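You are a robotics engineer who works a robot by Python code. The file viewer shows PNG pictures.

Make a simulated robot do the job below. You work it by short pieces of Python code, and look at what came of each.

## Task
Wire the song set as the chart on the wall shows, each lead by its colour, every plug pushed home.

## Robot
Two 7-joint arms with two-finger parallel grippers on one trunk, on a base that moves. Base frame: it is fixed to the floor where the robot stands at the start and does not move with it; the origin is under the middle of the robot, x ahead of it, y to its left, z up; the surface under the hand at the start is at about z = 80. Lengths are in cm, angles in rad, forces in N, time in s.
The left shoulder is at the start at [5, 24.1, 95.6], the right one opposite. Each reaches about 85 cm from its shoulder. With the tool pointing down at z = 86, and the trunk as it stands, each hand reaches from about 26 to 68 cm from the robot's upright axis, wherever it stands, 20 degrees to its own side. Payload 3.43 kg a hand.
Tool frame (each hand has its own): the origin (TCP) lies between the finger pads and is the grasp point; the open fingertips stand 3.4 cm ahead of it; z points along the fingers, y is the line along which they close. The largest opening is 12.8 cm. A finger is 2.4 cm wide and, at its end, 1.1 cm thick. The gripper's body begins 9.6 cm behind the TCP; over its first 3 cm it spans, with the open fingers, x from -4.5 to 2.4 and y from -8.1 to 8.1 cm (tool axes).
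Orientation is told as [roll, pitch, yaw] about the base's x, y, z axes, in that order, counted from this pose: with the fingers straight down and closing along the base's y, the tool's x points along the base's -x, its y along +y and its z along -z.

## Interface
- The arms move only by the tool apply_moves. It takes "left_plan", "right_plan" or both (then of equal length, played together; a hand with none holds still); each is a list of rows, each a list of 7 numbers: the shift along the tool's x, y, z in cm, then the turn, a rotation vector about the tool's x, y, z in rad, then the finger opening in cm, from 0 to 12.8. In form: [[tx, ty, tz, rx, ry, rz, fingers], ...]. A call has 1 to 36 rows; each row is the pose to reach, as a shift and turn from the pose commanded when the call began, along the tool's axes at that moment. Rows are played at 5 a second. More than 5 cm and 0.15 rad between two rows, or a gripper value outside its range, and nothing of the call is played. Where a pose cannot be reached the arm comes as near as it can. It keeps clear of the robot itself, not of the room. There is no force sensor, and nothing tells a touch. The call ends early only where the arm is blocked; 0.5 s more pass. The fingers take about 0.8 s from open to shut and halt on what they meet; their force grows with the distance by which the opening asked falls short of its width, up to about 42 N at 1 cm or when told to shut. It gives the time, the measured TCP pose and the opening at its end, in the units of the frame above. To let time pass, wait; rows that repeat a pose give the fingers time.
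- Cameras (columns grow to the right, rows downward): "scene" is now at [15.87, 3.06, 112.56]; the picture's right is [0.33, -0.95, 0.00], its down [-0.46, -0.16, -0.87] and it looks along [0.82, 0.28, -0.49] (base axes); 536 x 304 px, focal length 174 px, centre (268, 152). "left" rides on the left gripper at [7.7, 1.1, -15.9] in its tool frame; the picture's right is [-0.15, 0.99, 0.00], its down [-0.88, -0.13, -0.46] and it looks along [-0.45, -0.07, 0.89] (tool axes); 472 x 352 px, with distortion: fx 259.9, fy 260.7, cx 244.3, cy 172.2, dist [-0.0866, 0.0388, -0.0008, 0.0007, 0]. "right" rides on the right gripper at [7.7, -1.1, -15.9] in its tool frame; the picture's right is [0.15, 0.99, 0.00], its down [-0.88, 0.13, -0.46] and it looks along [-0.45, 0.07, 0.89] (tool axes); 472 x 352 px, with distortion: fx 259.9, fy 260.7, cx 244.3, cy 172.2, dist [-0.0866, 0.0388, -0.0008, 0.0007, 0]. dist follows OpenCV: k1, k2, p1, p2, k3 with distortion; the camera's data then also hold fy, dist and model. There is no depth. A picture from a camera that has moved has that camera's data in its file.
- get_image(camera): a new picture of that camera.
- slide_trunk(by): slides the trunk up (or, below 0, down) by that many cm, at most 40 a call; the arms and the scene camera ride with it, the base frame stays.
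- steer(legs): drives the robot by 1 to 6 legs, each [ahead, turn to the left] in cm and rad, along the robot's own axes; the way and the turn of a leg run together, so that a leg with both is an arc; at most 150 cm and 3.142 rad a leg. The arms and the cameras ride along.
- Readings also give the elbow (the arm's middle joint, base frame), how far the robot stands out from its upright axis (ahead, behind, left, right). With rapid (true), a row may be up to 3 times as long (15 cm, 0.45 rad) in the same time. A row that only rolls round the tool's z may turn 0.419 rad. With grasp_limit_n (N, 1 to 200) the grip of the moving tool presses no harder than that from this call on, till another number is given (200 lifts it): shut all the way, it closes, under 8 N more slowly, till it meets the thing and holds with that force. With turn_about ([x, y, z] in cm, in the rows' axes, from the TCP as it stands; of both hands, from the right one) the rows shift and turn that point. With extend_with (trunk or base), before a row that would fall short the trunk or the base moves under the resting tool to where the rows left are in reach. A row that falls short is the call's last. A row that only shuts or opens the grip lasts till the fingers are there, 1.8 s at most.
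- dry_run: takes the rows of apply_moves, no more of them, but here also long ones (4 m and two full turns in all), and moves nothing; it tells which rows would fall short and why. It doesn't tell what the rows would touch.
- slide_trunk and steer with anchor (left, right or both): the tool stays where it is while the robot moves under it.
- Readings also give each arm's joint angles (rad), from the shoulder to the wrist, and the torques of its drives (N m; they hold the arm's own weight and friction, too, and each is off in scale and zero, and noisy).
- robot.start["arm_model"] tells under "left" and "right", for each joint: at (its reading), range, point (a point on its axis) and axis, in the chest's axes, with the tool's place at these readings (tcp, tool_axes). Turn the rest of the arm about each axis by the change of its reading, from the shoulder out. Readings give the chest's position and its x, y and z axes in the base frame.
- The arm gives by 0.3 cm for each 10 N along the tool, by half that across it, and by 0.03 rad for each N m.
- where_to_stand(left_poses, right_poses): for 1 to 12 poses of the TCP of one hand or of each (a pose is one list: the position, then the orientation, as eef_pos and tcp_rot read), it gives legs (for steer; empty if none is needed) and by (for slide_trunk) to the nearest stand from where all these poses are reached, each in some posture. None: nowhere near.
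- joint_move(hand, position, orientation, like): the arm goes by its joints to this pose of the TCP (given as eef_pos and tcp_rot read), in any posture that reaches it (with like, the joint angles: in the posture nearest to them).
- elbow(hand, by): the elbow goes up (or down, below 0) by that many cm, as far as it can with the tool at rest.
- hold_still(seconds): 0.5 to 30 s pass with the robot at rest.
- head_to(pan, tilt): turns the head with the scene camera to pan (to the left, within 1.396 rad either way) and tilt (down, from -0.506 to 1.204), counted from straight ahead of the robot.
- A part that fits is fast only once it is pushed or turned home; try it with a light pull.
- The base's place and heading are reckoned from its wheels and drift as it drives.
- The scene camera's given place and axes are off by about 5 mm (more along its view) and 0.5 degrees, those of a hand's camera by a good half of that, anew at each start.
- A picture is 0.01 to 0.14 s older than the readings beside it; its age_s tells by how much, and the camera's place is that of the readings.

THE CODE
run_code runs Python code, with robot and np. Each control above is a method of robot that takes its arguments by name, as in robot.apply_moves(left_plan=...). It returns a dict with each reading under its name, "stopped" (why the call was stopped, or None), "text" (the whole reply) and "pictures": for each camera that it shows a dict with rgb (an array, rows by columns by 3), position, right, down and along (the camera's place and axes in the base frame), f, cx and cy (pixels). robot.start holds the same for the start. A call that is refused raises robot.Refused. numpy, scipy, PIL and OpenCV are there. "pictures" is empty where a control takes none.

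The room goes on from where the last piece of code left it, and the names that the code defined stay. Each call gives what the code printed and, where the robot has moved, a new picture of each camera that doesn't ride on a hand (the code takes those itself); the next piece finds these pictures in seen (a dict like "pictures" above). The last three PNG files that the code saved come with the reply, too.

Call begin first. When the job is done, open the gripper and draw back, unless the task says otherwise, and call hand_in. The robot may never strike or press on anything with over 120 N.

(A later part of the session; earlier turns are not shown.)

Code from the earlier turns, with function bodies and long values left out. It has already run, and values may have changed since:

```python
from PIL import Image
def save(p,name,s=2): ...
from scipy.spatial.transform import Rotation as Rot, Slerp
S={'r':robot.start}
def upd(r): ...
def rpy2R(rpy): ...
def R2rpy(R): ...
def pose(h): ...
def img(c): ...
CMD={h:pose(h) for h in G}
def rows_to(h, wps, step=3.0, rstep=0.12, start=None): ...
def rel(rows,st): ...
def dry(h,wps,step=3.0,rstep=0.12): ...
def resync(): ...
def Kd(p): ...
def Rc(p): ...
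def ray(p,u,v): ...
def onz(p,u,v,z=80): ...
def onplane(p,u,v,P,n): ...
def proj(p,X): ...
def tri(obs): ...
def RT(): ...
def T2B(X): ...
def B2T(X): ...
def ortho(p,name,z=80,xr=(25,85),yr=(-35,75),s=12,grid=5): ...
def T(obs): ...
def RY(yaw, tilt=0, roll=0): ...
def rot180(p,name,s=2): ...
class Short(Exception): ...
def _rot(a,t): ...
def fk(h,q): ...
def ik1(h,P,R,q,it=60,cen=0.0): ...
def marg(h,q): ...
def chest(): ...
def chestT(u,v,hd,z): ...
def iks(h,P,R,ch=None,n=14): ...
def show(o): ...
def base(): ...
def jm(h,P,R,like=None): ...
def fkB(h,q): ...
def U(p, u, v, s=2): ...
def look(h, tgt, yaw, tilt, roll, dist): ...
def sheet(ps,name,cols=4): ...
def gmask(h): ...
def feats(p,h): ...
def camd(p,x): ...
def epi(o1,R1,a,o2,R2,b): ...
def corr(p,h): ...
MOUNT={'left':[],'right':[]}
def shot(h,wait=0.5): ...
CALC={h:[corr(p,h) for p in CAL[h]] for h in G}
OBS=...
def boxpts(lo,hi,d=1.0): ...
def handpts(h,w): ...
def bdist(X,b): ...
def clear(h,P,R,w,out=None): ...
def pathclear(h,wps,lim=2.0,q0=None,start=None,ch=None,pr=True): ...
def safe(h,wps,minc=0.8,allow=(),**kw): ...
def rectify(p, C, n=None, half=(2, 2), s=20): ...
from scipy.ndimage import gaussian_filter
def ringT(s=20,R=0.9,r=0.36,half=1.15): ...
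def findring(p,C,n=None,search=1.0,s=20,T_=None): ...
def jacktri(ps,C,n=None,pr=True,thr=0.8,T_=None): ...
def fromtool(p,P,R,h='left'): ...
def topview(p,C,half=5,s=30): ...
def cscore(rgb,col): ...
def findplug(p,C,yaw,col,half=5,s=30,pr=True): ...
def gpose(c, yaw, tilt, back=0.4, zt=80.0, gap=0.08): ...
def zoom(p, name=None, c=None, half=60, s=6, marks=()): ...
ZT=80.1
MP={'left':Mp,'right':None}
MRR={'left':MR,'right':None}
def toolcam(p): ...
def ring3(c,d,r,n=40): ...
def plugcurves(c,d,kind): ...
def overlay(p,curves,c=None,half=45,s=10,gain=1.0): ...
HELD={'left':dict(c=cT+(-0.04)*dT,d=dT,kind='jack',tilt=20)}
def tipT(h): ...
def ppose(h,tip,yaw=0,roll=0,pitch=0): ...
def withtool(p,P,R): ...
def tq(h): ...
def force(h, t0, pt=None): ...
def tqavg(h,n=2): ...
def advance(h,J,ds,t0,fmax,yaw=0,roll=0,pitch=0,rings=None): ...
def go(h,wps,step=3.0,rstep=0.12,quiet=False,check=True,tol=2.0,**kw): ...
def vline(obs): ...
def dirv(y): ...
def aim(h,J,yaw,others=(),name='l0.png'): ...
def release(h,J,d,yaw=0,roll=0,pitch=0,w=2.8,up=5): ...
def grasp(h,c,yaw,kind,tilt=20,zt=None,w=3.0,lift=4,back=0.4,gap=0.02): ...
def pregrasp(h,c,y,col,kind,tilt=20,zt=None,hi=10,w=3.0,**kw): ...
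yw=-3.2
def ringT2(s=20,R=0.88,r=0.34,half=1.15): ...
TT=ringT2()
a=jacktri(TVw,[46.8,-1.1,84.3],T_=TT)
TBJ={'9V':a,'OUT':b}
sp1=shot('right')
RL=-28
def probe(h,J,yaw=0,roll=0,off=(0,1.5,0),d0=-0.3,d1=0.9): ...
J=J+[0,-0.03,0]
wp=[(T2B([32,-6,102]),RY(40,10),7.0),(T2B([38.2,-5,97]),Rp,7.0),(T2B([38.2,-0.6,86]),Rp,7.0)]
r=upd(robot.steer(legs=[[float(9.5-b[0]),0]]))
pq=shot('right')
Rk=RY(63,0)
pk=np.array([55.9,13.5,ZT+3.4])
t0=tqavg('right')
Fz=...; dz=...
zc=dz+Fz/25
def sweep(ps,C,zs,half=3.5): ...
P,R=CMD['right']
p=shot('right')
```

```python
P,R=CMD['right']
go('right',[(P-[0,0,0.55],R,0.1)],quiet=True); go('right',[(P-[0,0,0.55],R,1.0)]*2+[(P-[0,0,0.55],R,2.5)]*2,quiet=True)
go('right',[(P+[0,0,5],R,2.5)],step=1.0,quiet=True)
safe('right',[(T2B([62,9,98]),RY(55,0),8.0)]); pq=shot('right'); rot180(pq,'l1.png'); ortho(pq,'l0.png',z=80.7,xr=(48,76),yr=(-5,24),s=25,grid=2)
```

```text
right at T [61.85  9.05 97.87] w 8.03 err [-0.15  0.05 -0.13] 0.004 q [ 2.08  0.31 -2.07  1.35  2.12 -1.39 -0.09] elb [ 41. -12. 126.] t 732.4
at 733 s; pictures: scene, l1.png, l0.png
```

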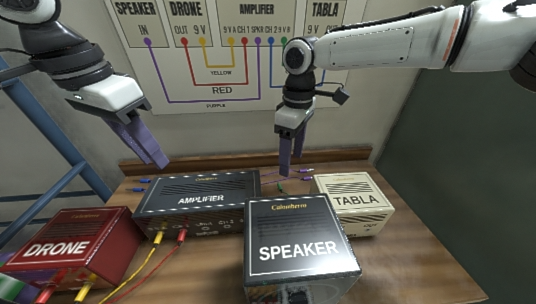

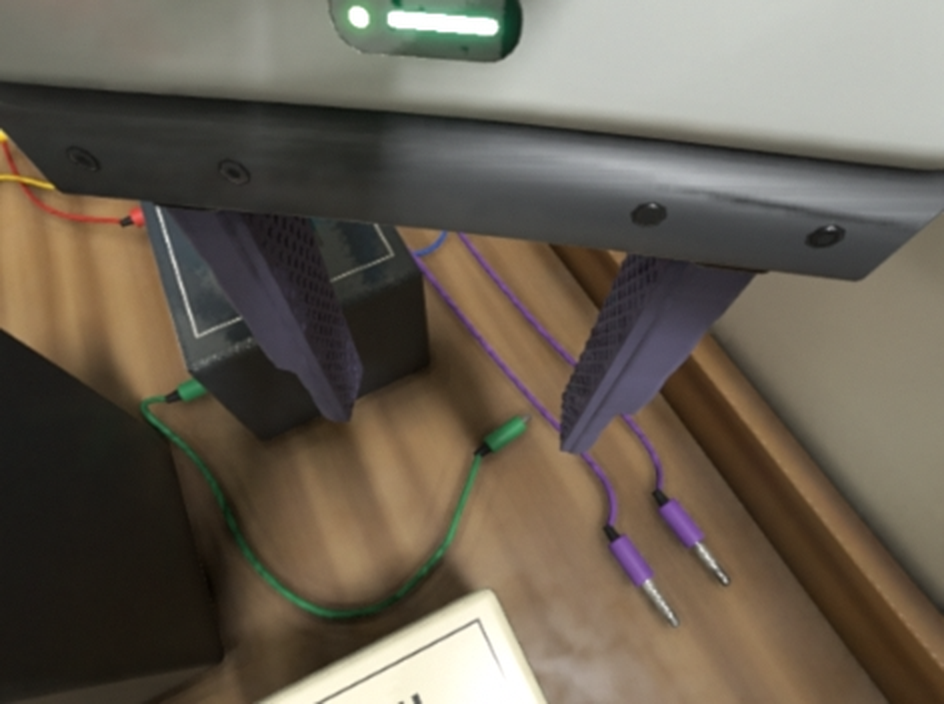

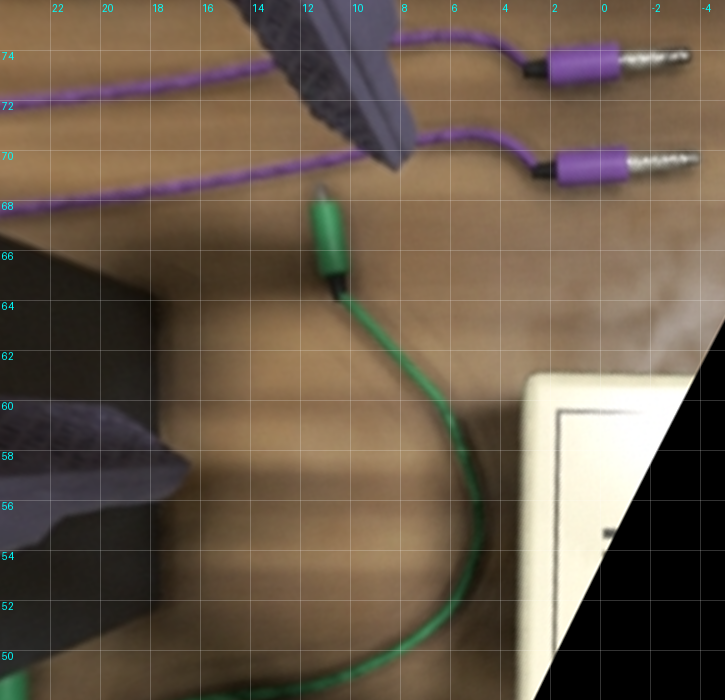

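```python
MRR['right']=Rot.from_matrix([m[1] for m in MOUNT['right']]).mean().as_matrix(); print(len(MOUNT['right']),np.mean([m[0] for m in MOUNT['right']],0),MP['right'])
c,y,im=findplug(pq,[66.5,10.9,80.7],9,'green')
for tl in (20,15,12):
    P,R=gpose(c,y,tl,zt=ZT); print(tl,{k:round(float(v),1) for k,v in clear('right',P,R,3.0).items() if v<2.5})
```

```text
16 [  7.68153439  -1.09388983 -15.83857512] [  7.75322964  -1.13269908 -15.78499581]
green centre [66.43 10.84] yaw 8.2 L 3.14 W 1.27
20 {('finger', 'table'): 0.1, ('body', 'tabla'): 0.8, ('body', 'amp'): 0.8}
15 {('finger', 'table'): 0.1, ('body', 'tabla'): 1.8, ('body', 'amp'): 1.0}
12 {('finger', 'table'): 0.1, ('body', 'tabla'): 2.5, ('body', 'amp'): 1.2}
at 733 s; pictures: none, as the robot has not moved
```

```python
MP['right']=(MP['right']+np.mean([m[0] for m in MOUNT['right']],0))/2
c2,y2=pregrasp('right',c,y,'green','dc',tilt=18,hi=13)
```

```text
near {'finger-table': 0.0, 'body-tabla': 1.2, 'body-amp': 0.9} joint margin 0.18 q [ 2.01  0.21 -2.39  1.58  1.76 -0.74  1.08]
right at T [64.81 10.86 86.13] w 4.18 err [-0.25  0.22 -0.11] 0.005 q [ 1.95  0.31 -2.2   1.59  1.66 -0.92  1.08] elb [ 43. -13. 122.] t 735.8
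green centre [66.79 10.74] yaw 11.3 L 3.22 W 1.14
at 737 s; pictures: scene, l2.png, l1.png
```

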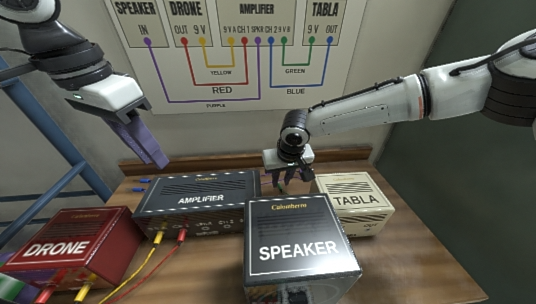

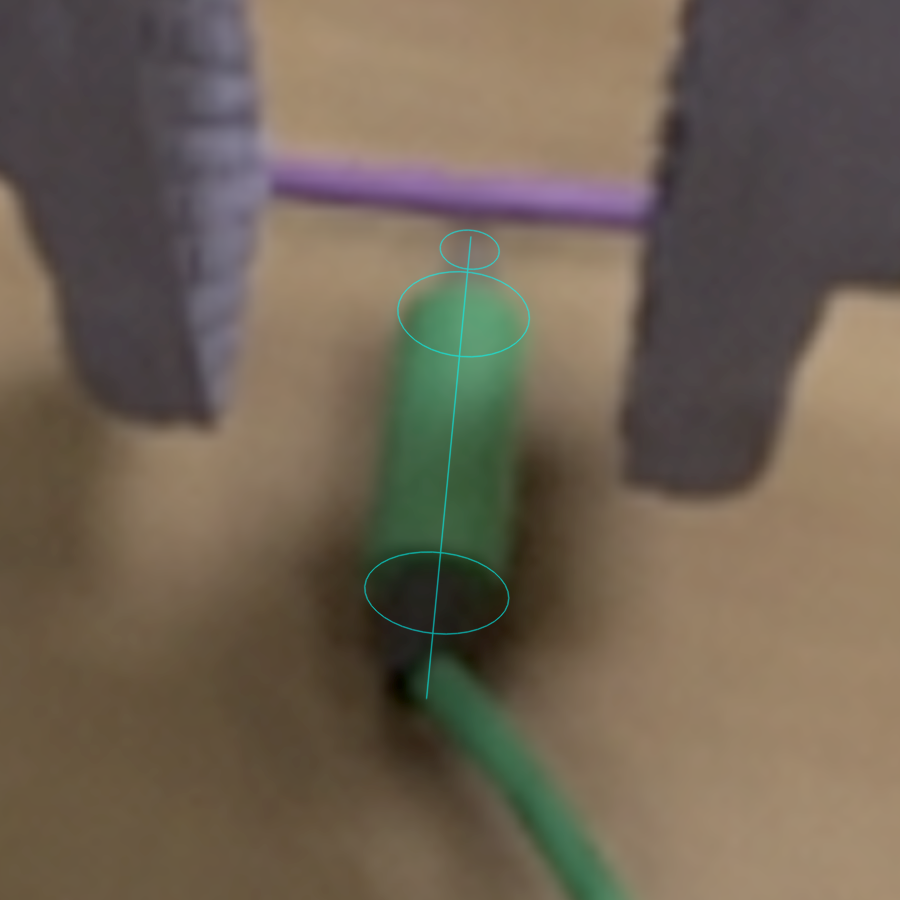

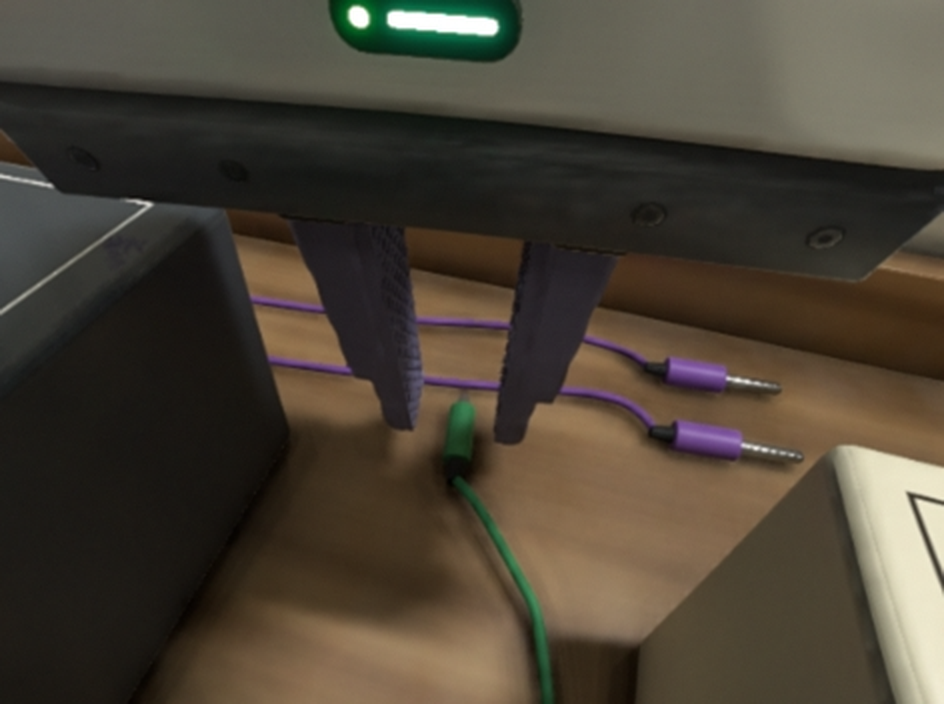

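```python
pre6,pg6=grasp('right',c2-0.05*dirv(y2),9.5,'dc',tilt=18,lift=3)
```

```text
touch [(0.25, -0.9), (0.15, -0.2), (0.05, -0.8), (-0.05, 3.8)] table at 80.20
right at T [65.11 10.51 86.58] w 1.05 err [-0.06  0.05 -0.25] 0.004 q [ 1.92  0.35 -2.15  1.59  1.63 -0.96  1.05] elb [ 43. -14. 121.] t 749.1
at 750 s; pictures: scene, l0.png
```

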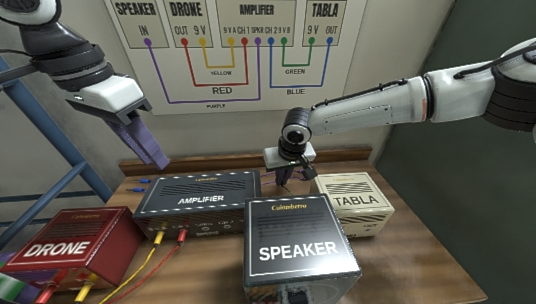

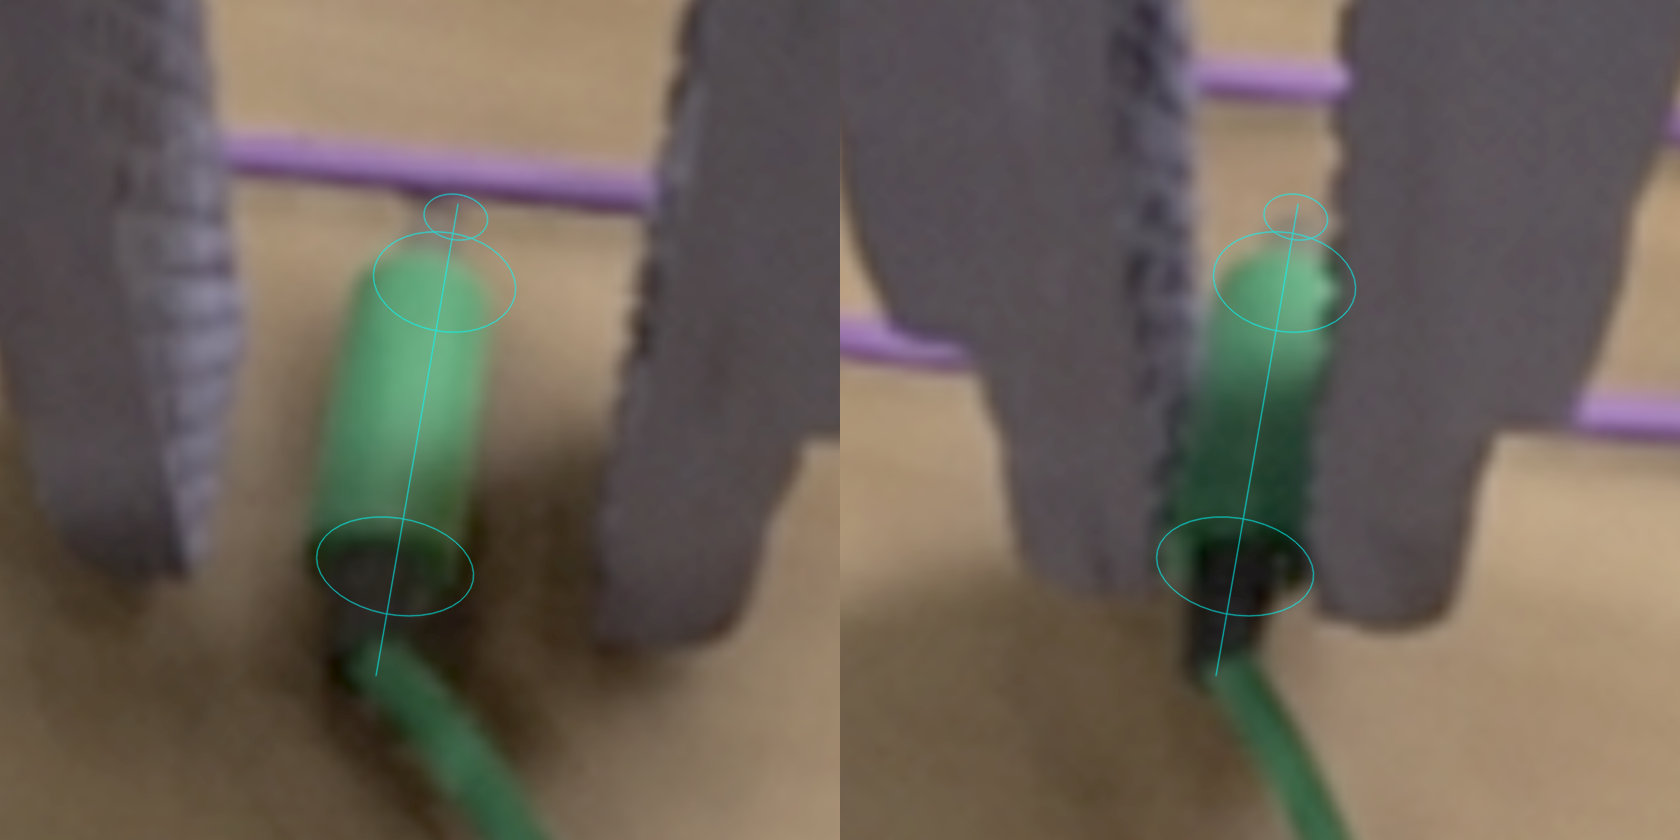

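```python
HELD['right']['c']=HELD['right']['c']-0.15*HELD['right']['d']
safe('right',[ppose('right',[63,9,91],5),ppose('right',[59,5,97],0,5),ppose('right',[55,2,97],0,10)],step=1.0)
r=upd(robot.steer(legs=[[-12,0]],anchor='right')); resync(); print(r['stopped'],base(),B2T(pose('right')[0]),B2T(r['right_elbow']))
J=TBJ['9V']; yw=-1.0; RL=12; a=dirv(yw)
wp=[ppose('right',[50,0,95.5],yw,RL),ppose('right',[45.3,-1.2,95],yw,RL),ppose('right',J+[-1.7,-0.3,4],yw,RL)]
pathclear('right',wp+[ppose('right',J-1.5*a,yw,RL),ppose('right',J+1.0*a,yw,RL)],lim=3)
save(img('scene'),'s1.png',2)
```

```text
Traceback (most recent call last):
  File "code112", line 3, in <module>
    safe('right',[ppose('right',[63,9,91],5),ppose('right',[59,5,97],0,5),ppose('right',[55,2,97],0,10)],step=1.0)
    ~~~~^^^^^^^^^^^^^^^^^^^^^^^^^^^^^^^^^^^^^^^^^^^^^^^^^^^^^^^^^^^^^^^^^^^^^^^^^^^^^^^^^^^^^^^^^^^^^^^^^^^^^^^^^^
  File "code28", line 46, in safe
    if bad: raise Short('too near '+str(bad))
            ^^^^^^^^^^^^^^^^^^^^^^^^^^^^^^^^^
Short: too near {'arm-cupb': 0.0}
at 750 s; pictures: none, as the robot has not moved
```

```python
safe('right',[ppose('right',[64,9,91],5),ppose('right',[63,8,95],3)],step=1.0,minc=1.0)
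r=upd(robot.steer(legs=[[-12,0]],anchor='right')); resync(); print(r['stopped'],base(),B2T(pose('right')[0]),B2T(r['right_elbow']))
J=TBJ['9V']; yw=-1.0; RL=12; a=dirv(yw)
wp=[ppose('right',[57,3,96.5],0,8),ppose('right',[50,0,95.5],yw,RL),ppose('right',[45.3,-1.2,95],yw,RL),ppose('right',J+[-1.7,-0.3,4],yw,RL)]
pathclear('right',wp+[ppose('right',J-1.5*a,yw,RL),ppose('right',J+1.0*a,yw,RL)],lim=3)
save(img('scene'),'s1.png',2)
```

```text
near {'cam-speaker': 1.3}
right at T [59.08  7.76 97.87] w 1.05 err [-0.24 -0.05 -0.15] 0.003 q [ 2.2   0.5  -2.07  1.84  1.77 -1.16  1.18] elb [ 38. -18. 128.] t 752.9
None [-2.  19.5 -0.1] [59.24282837  7.68113184 98.        ] [ 29.83227676 -13.26190648 124.06      ]
near {'finger-tabla': 0.3, 'finger-table': 3.0, 'body-speaker': 2.1} joint margin 0.32 q [ 2.03  0.94 -2.23  2.08  1.46 -0.88  1.18]
at 756 s; pictures: scene, s1.png
```

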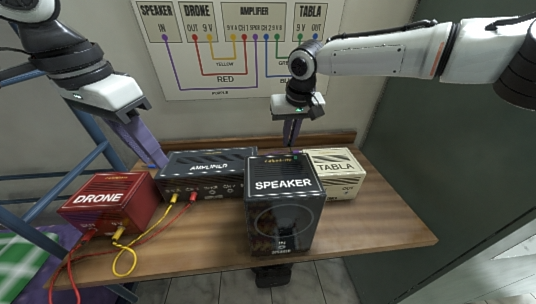

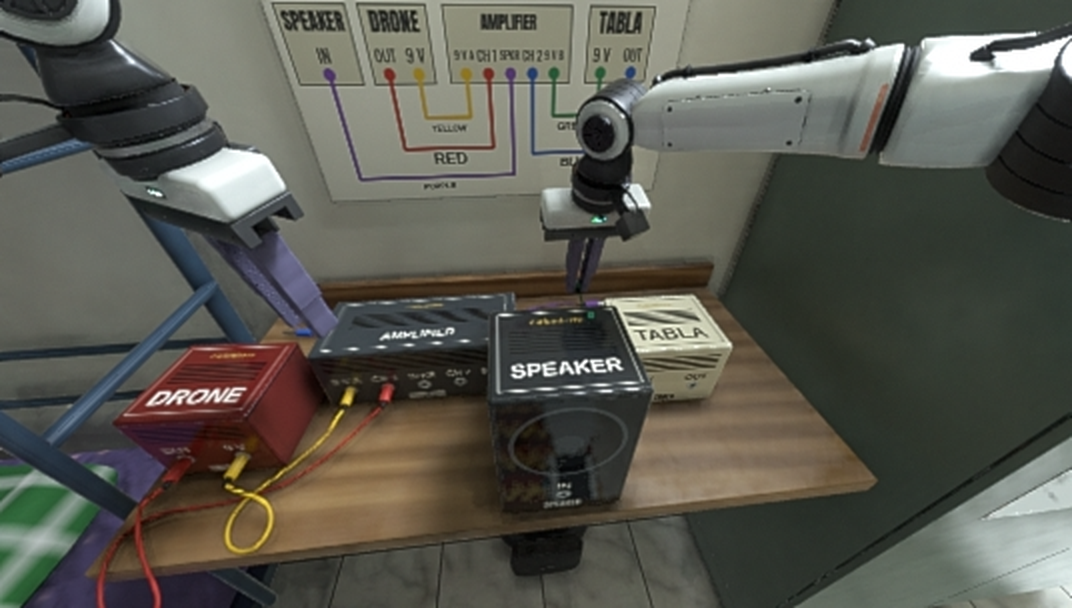

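```python
safe('right',wp[:3],step=1.0); p=shot('right'); rot180(p,'l2.png')
safe('right',[wp[3],ppose('right',J+[-1.7,-0.3,0.5],yw,RL)],step=1.0); p=shot('right'); rot180(p,'l1.png')
pc=withtool(p,*CMD['right']); print(findring(pc,TBJ['OUT'],yw,T_=TT)[0]-TBJ['OUT'])
```

```text
right at T [41.7  -1.42 97.96] w 1.05 err [0.09 0.34 0.  ] 0.008 q [ 2.27  1.02 -2.09  2.14  1.74 -1.14  1.11] elb [ 17. -30. 122.] t 760.8
right at T [41.57 -1.63 87.45] w 1.05 err [-0.04  0.1   0.02] 0.004 q [ 2.02  1.03 -2.17  2.18  1.41 -0.96  1.23] elb [ 19. -31. 118.] t 764.7
[0.00067926 0.03891464 0.20768916]
at 765 s; pictures: scene, l2.png, l1.png
```

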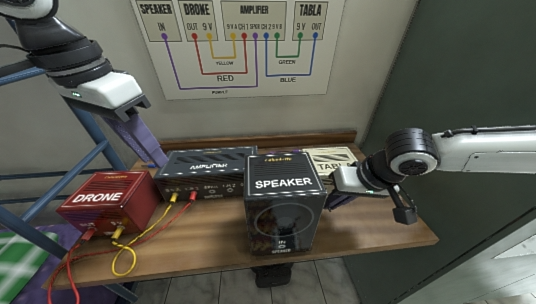

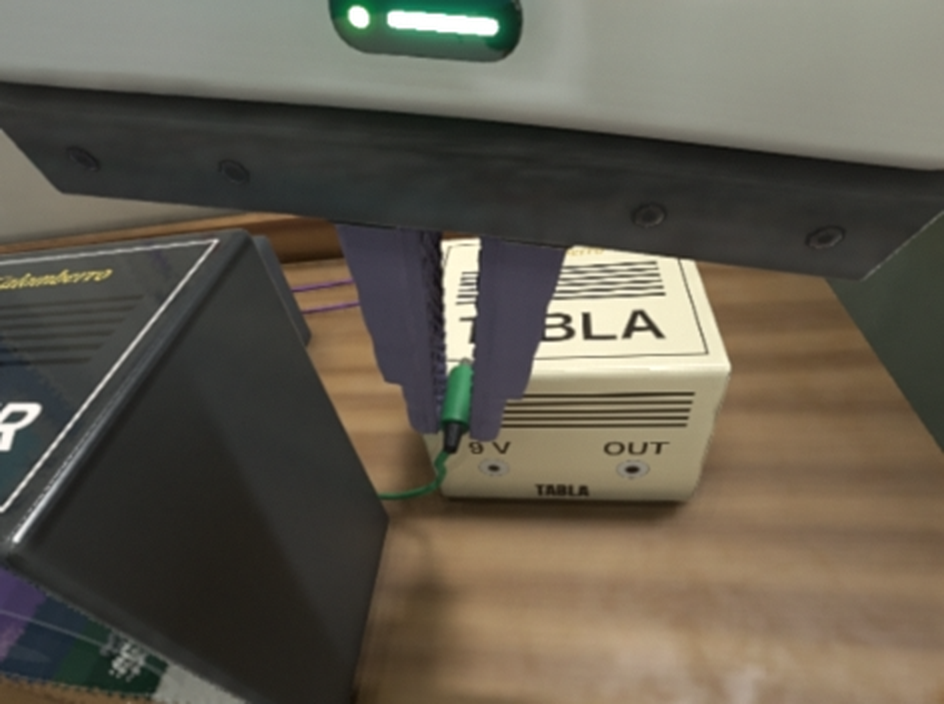

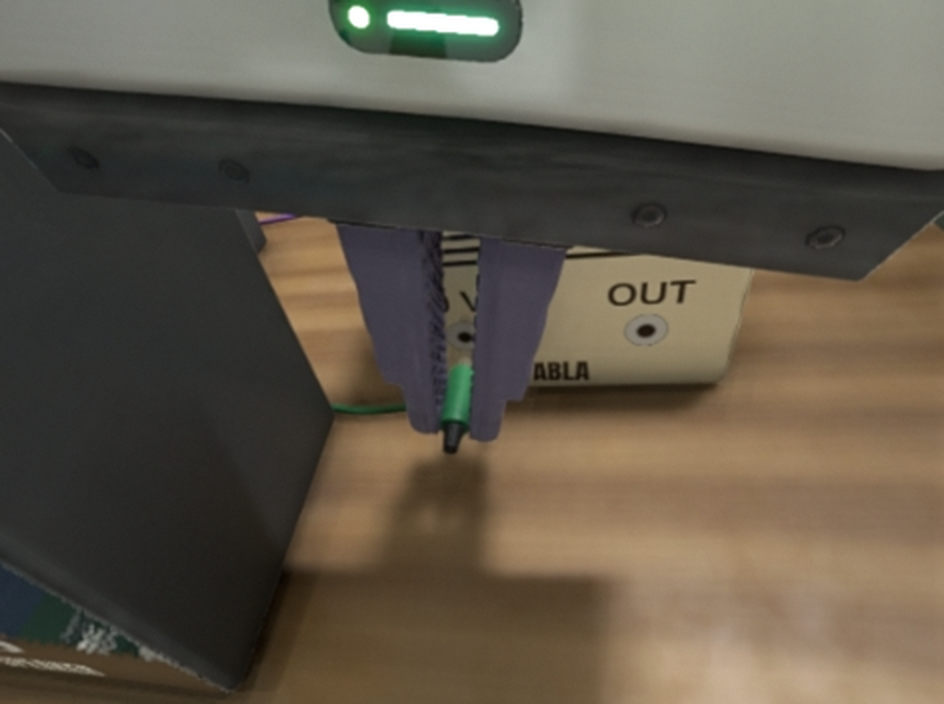

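```python
def aim(h,J,yaw,others=(),T_=None,gain=1.7):
    p=shot(h); pc=withtool(p,*CMD[h]); H=HELD[h]
    for X in [J]+list(others):
        f,s=findring(pc,X,yaw,T_=T_); print('ring',None if f is None else np.round(f-X,3),round(s,2))
    n=RT()@dirv(yaw); cur=[ring3(T2B(J),n,0.9),ring3(T2B(J),n,0.36)]
    cc=proj(pc,T2B(J))[0]+[0,-8]
    A=overlay(pc,cur,c=cc,half=30,s=12,gain=gain); B=overlay(toolcam(p),plugcurves(H['c'],H['d'],H['kind']),c=cc,half=30,s=12,gain=gain)
    Image.fromarray(np.hstack([A,B])).save('l0.png'); return p
dc=probe('right',J,yw,RL,off=(0,-1.5,0),d0=-0.4)
J=TBJ['9V']+(dc-0.07)*a; JO=TBJ['OUT']+(dc-0.07)*a
go('right',[ppose('right',J-0.9*a,yw,RL),ppose('right',J-0.6*a,yw,RL)],step=0.7)
p=aim('right',J,yw,[JO],T_=TT,gain=1.0)
```

```text
[(-0.4, 0.2), (-0.3, 0.1), (-0.2, -0.2), (-0.1, 0.1), (-0.0, 0.0), (0.1, 1.3), (0.2, 2.6), (0.3, 4.3)] contact at 0.03
right at T [42.76 -1.34 86.9 ] w 1.05 err [ 0.09  0.08 -0.03] 0.005 q [ 1.99  0.99 -2.17  2.14  1.41 -0.93  1.23] elb [ 20. -30. 118.] t 780.7
ring [-0.001 -0.072  0.227] 0.69
ring [-0.    -0.003  0.245] 0.91
at 781 s; pictures: scene, l0.png
```

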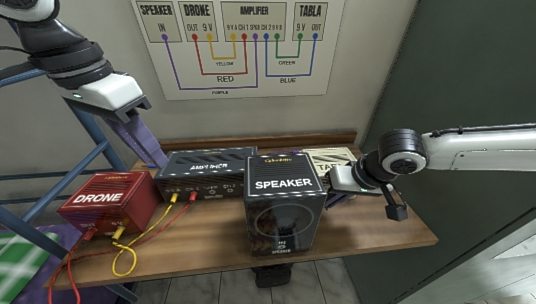

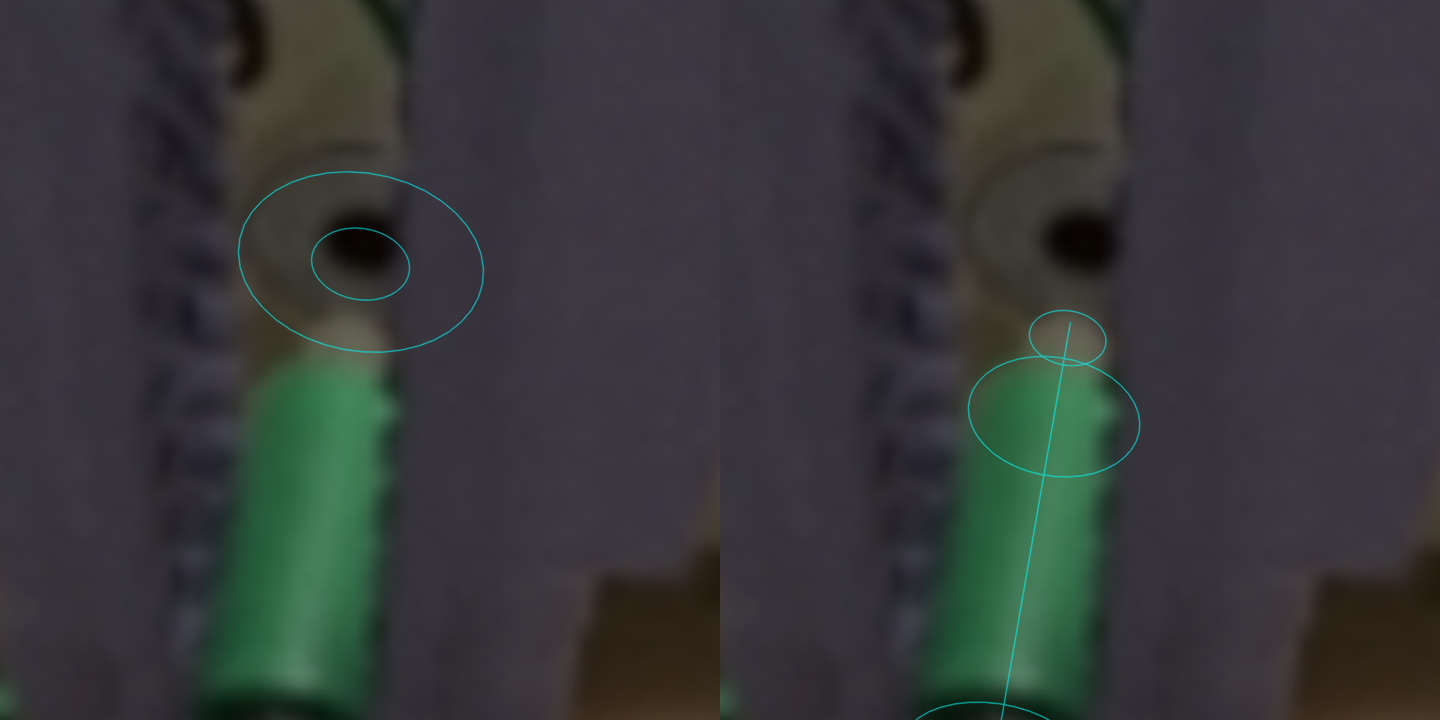

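```python
J=J+[0,-0.04,0.2]
go('right',[ppose('right',J-0.4*a,yw,RL)],quiet=True); t0=tqavg('right')
p,d=advance('right',J,[-0.15,0.05,0.2,0.35,0.5,0.65,0.8,0.95],t0,6.5,yaw=yw,roll=RL)
```

```text
-0.15 F [-0.   0.  -0.3] dev [ 0.05 -0.01 -0.05] w 1.05 
0.05 F [ 0.4  0.2 -0.9] dev [-0.12 -0.02 -0.09] w 1.05 
0.20 F [-0.1 -0.8 -3.2] dev [ 0.14  0.09 -0.12] w 1.05 
0.35 F [-2.  -0.  -3.3] dev [-0.03  0.01 -0.04] w 1.05 
0.50 F [-2.1  0.8 -4.2] dev [-0.07  0.02 -0.18] w 1.05 
0.65 F [-4.2  0.5 -3.3] dev [-0.08  0.04 -0.14] w 1.05 
0.80 F [-5.5  0.6 -2.9] dev [-0.11  0.05 -0.11] w 1.05 
0.95 F [-6.6  0.4 -2.4] dev [-0.14  0.08 -0.08] w 1.05
at 790 s; pictures: scene, l0.png
```

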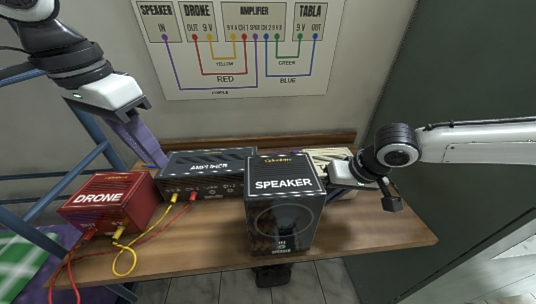

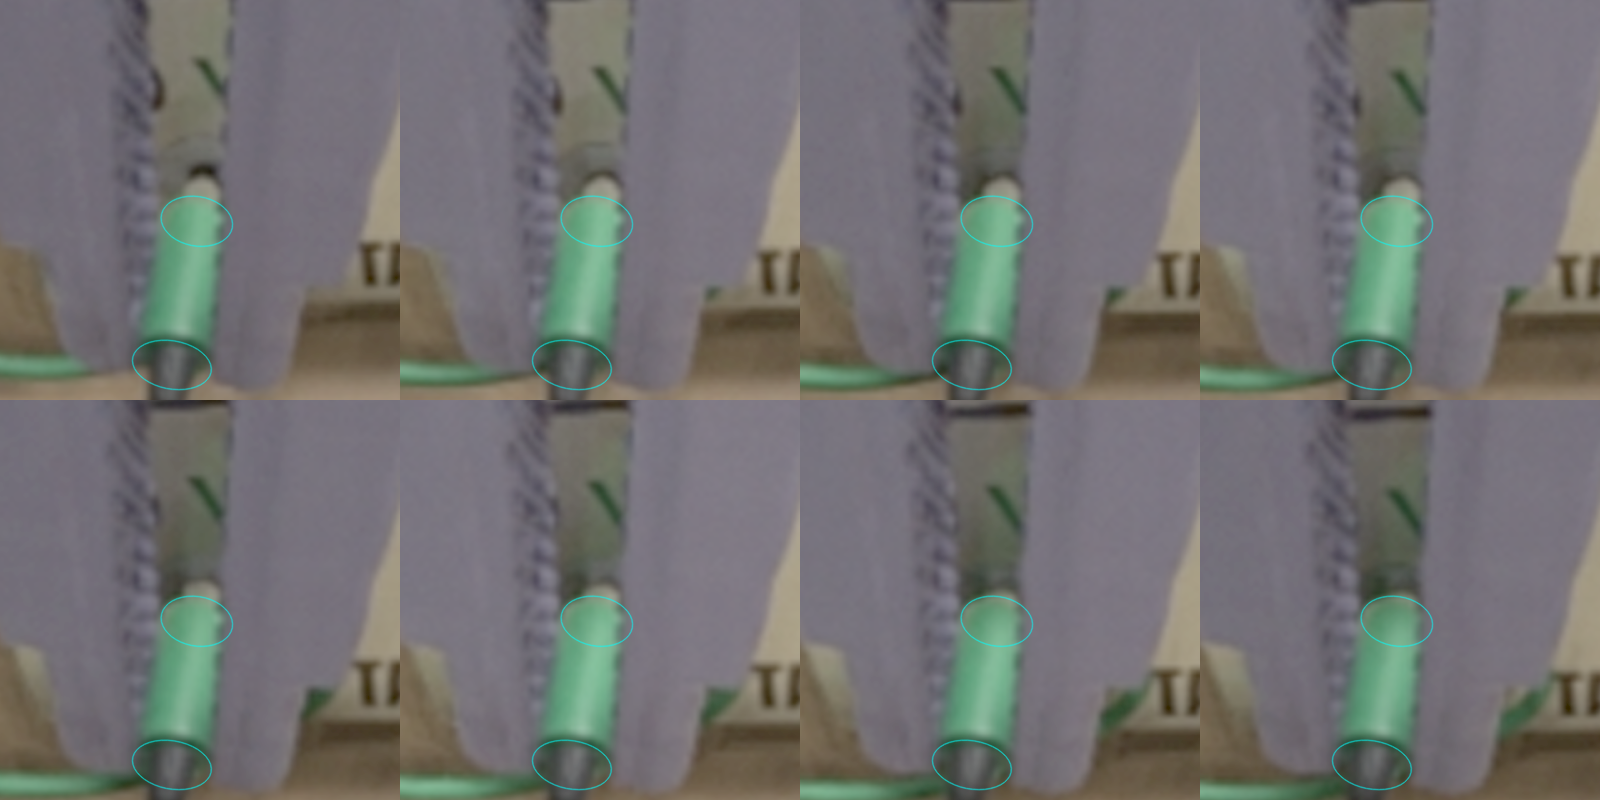

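```python
J=J+[0,0,-0.08]
p,d=advance('right',J,[1.1,1.25,1.4,1.55,1.7,1.85,2.0],t0,12.5,yaw=yw,roll=RL)
```

```text
1.10 F [-6.   0.2 -1.7] dev [-0.11 -0.02 -0.01] w 1.05 
1.25 F [-6.1 -0.2 -1. ] dev [-0.16  0.02 -0.04] w 1.05 
1.40 F [-6.  -0.2 -1.8] dev [-0.12  0.01 -0.13] w 1.05 
1.55 F [-8.7 -0.2 -1.2] dev [-0.26  0.02 -0.12] w 1.05 
1.70 F [-11.1  -1.4   0.2] dev [-0.39  0.05 -0.11] w 1.05 
1.85 F [-13.   -0.3   1.5] dev [-0.38  0.14 -0.14] w 1.05
at 796 s; pictures: scene, l0.png
```

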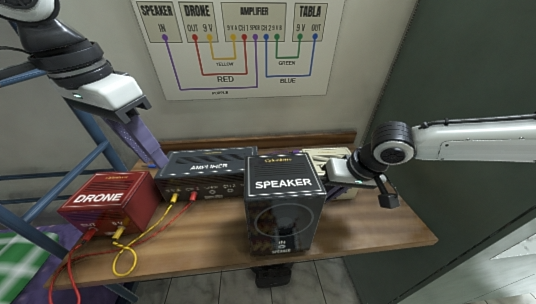

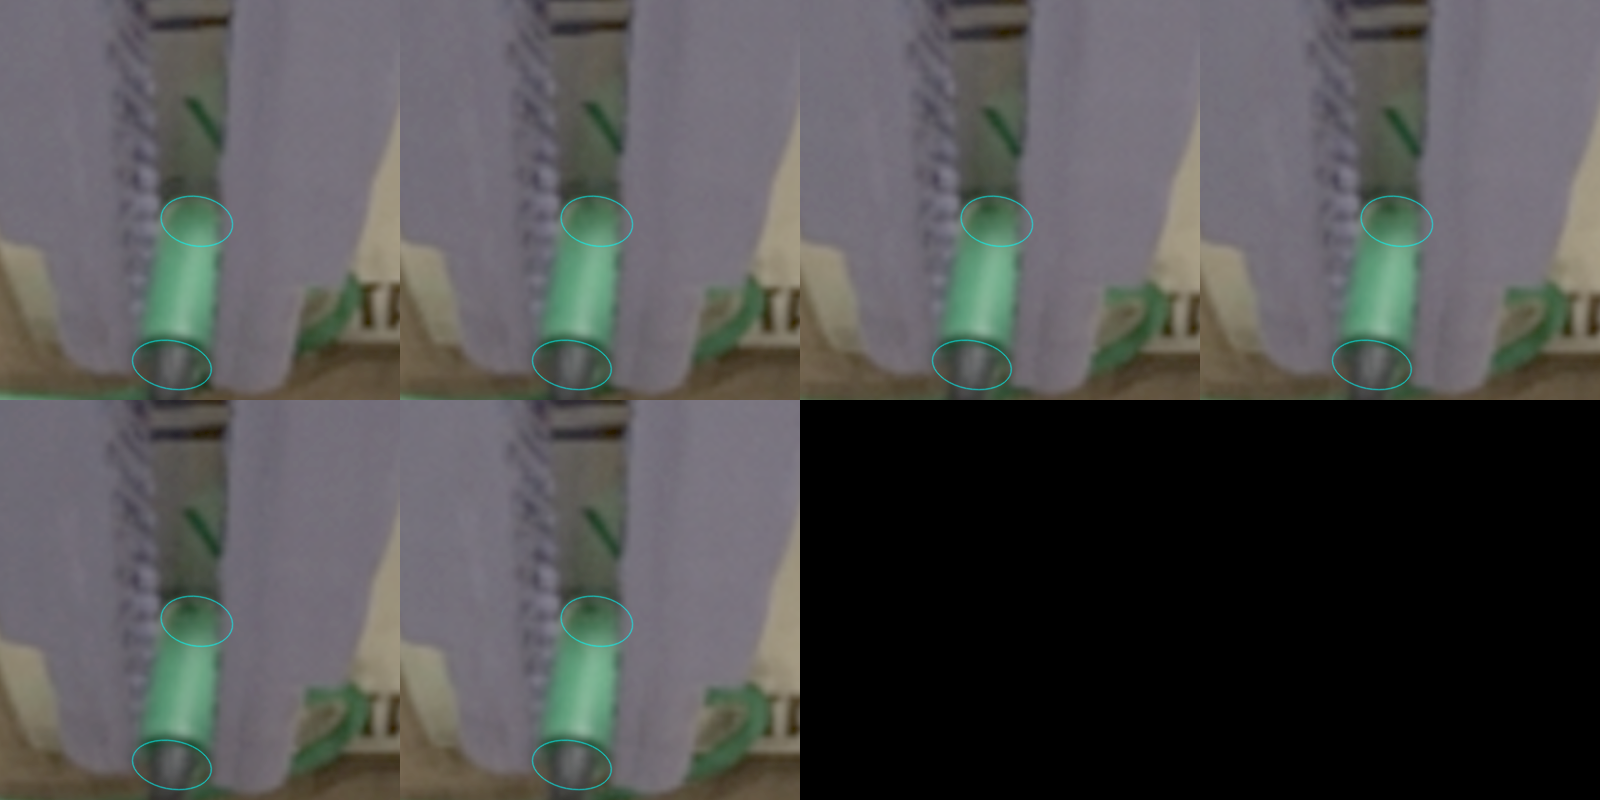

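```python
pr=release('right',J,1.15,yw,RL,w=2.5,up=6); rot180(pr,'l1.png')
print(findring(withtool(pr,*CMD['right']),JO,yw,T_=TT)[0]-JO)
safe('right',[(T2B([42,-3,100]),RY(0,12,5),2.5),(T2B([44,-3,102]),RY(90,0),9.0)]); p=shot('right'); rot180(p,'l2.png')
im,X=topview(p,J+[-1.5,0,0],4,60); Image.fromarray(np.clip(255*(im/255.)**(1/1.3),0,255).astype(np.uint8)).save('l0.png')
```

```text
rest F [ 5.9  4.6 -1.9]
right at T [42.5  -2.69 92.63] w 2.56 err [-0.05 -0.05  0.  ] 0.0 q [ 2.13  1.05 -2.11  2.14  1.59 -1.06  1.11] elb [ 18. -31. 119.] t 800.7
[0.00290243 0.16627985 0.37606267]
right at T [ 43.94  -3.01 101.92] w 9.03 err [-0.06 -0.01 -0.08] 0.003 q [ 2.1   0.76 -1.86  1.68  1.96 -1.62 -0.7 ] elb [ 24. -25. 123.] t 805.0
at 805 s; pictures: scene, l1.png, l2.png, l0.png
```

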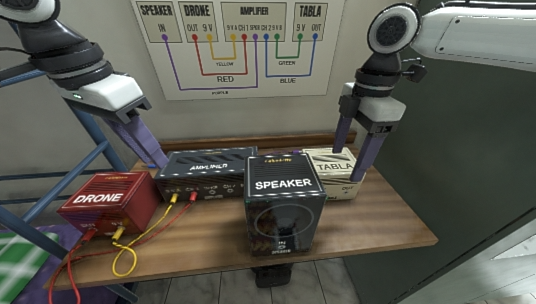

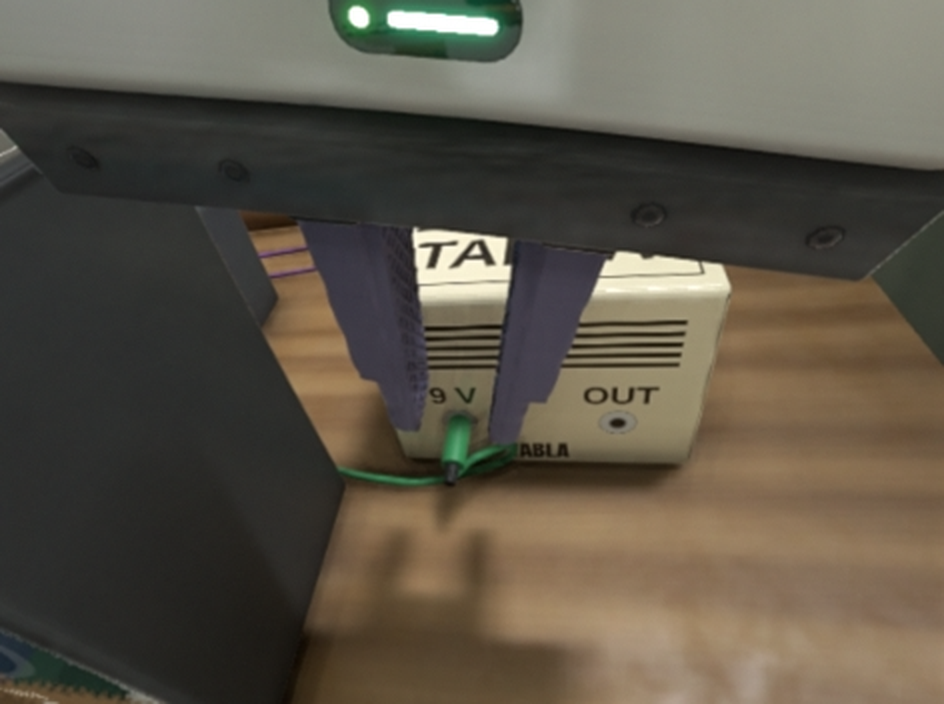

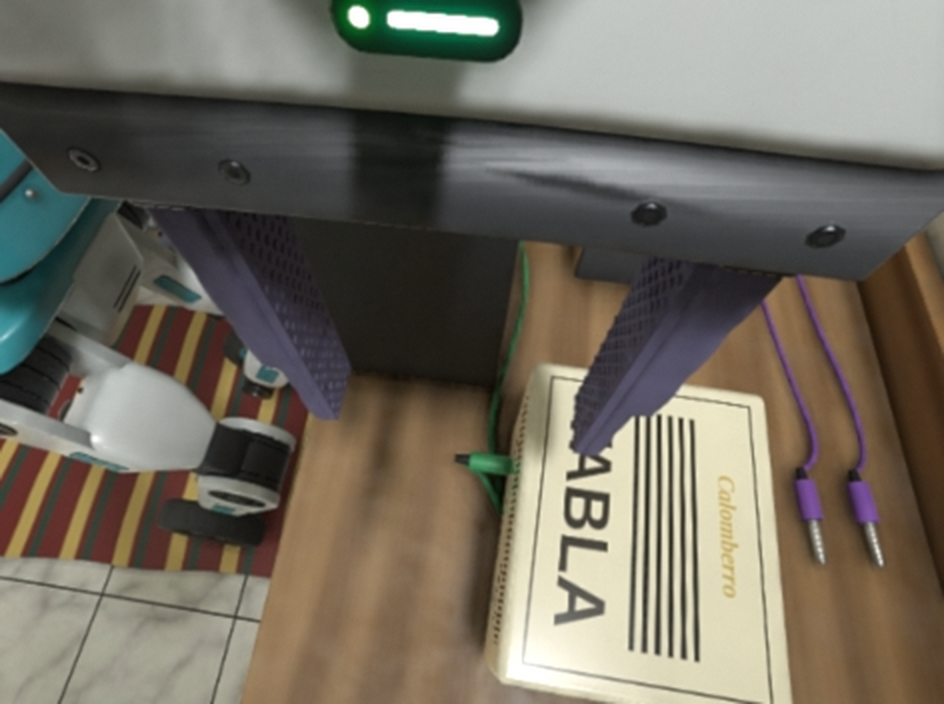

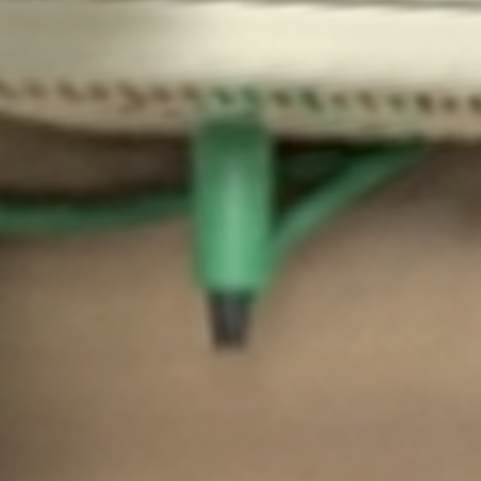

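```python
P,R=ppose('right',J+1.25*a,yw,RL)
safe('right',[(T2B([42,-3,100]),RY(0,12,5),2.8),(P-R[:,2]*6,R,2.8)]); upd(robot.hold_still(seconds=0.5))
go('right',[(P-R[:,2]*1,R,2.8),(P,R,2.8)],step=1.0,quiet=True); q0=shot('right'); t0=tqavg('right',3)
go('right',[(P,R,1.7)]*2,quiet=True); go('right',[(P,R,0)]*3,grasp_limit_n=40); upd(robot.hold_still(seconds=0.5)); print(np.round(force('right',t0),1))
p,d=advance('right',J,[1.25,1.4,1.55,1.7,1.85,2.0],t0,11,yaw=yw,roll=RL)
def release(h,J,d,yaw=0,roll=0,pitch=0,w=2.8,up=5):
    a=dirv(yaw)
    while True:
        d-=0.12; go(h,[ppose(h,J+d*a,yaw,roll,pitch)],quiet=True); upd(robot.hold_still(seconds=0.5)); F=force(h,t0); print('%.2f'%d,np.round(F,1),end='; ')
        if -F@a<3.0: break
    P,R=CMD[h]; go(h,[(P,R,w)]*3,quiet=True); upd(robot.hold_still(seconds=0.5)); S['rel']=shot(h); go(h,[(P-R[:,2]*up,R,w)],step=1.5); return shot(h)
pr2=release('right',J,d,yw,RL,w=2.8,up=6)
Image.fromarray(np.hstack([zoom(q,c=proj(withtool(q,*q['tool']),T2B(J))[0],half=35,s=8) for q in (pr,pr2)])).save('l1.png')
```

```text
near {'finger-tabla': 1.9}
right at T [42.67 -2.67 92.6 ] w 2.81 err [ 0.02 -0.03 -0.03] 0.004 q [ 2.09  1.05 -2.09  2.14  1.57 -1.05  1.11] elb [ 18. -31. 120.] t 809.4
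right at T [44.47 -1.33 87.03] w 1.05 err [-0.05  0.16 -0.02] 0.003 q [ 1.98  0.96 -2.15  2.07  1.45 -0.92  1.18] elb [ 20. -29. 118.] t 815.2
[ 0.4  0.4 -0.8]
1.25 F [ 0.2  0.3 -0.5] dev [-0.05  0.16 -0.03] w 1.05 
1.40 F [-3.2 -0.1  0.4] dev [-0.18  0.16 -0.01] w 1.05 
1.55 F [-7.   1.2  1.4] dev [-0.38  0.08 -0.06] w 1.05 
1.70 F [-9.9 -0.5  4. ] dev [-0.52  0.09 -0.06] w 1.05 
1.85 F [-12.   -0.3   4.1] dev [-0.66  0.1  -0.05] w 1.05 
1.73 [-11.9  -0.4   3.9]; 1.61 [-7.9 -0.6  3.1]; 1.49 [-5.5 -0.4  1.3]; 1.37 [-3.8  1.   2.1]; 1.25 [-2.3  1.7  1.7]; right at T [42.65 -2.62 92.41] w 2.86 err [ 0.    0.02 -0.22] 0.002 q [ 2.1   1.06 -2.1   2.14  1.57 -1.05  1.11] elb [ 17. -31. 120.] t 828.2
at 829 s; pictures: scene, l0.png, l1.png
```

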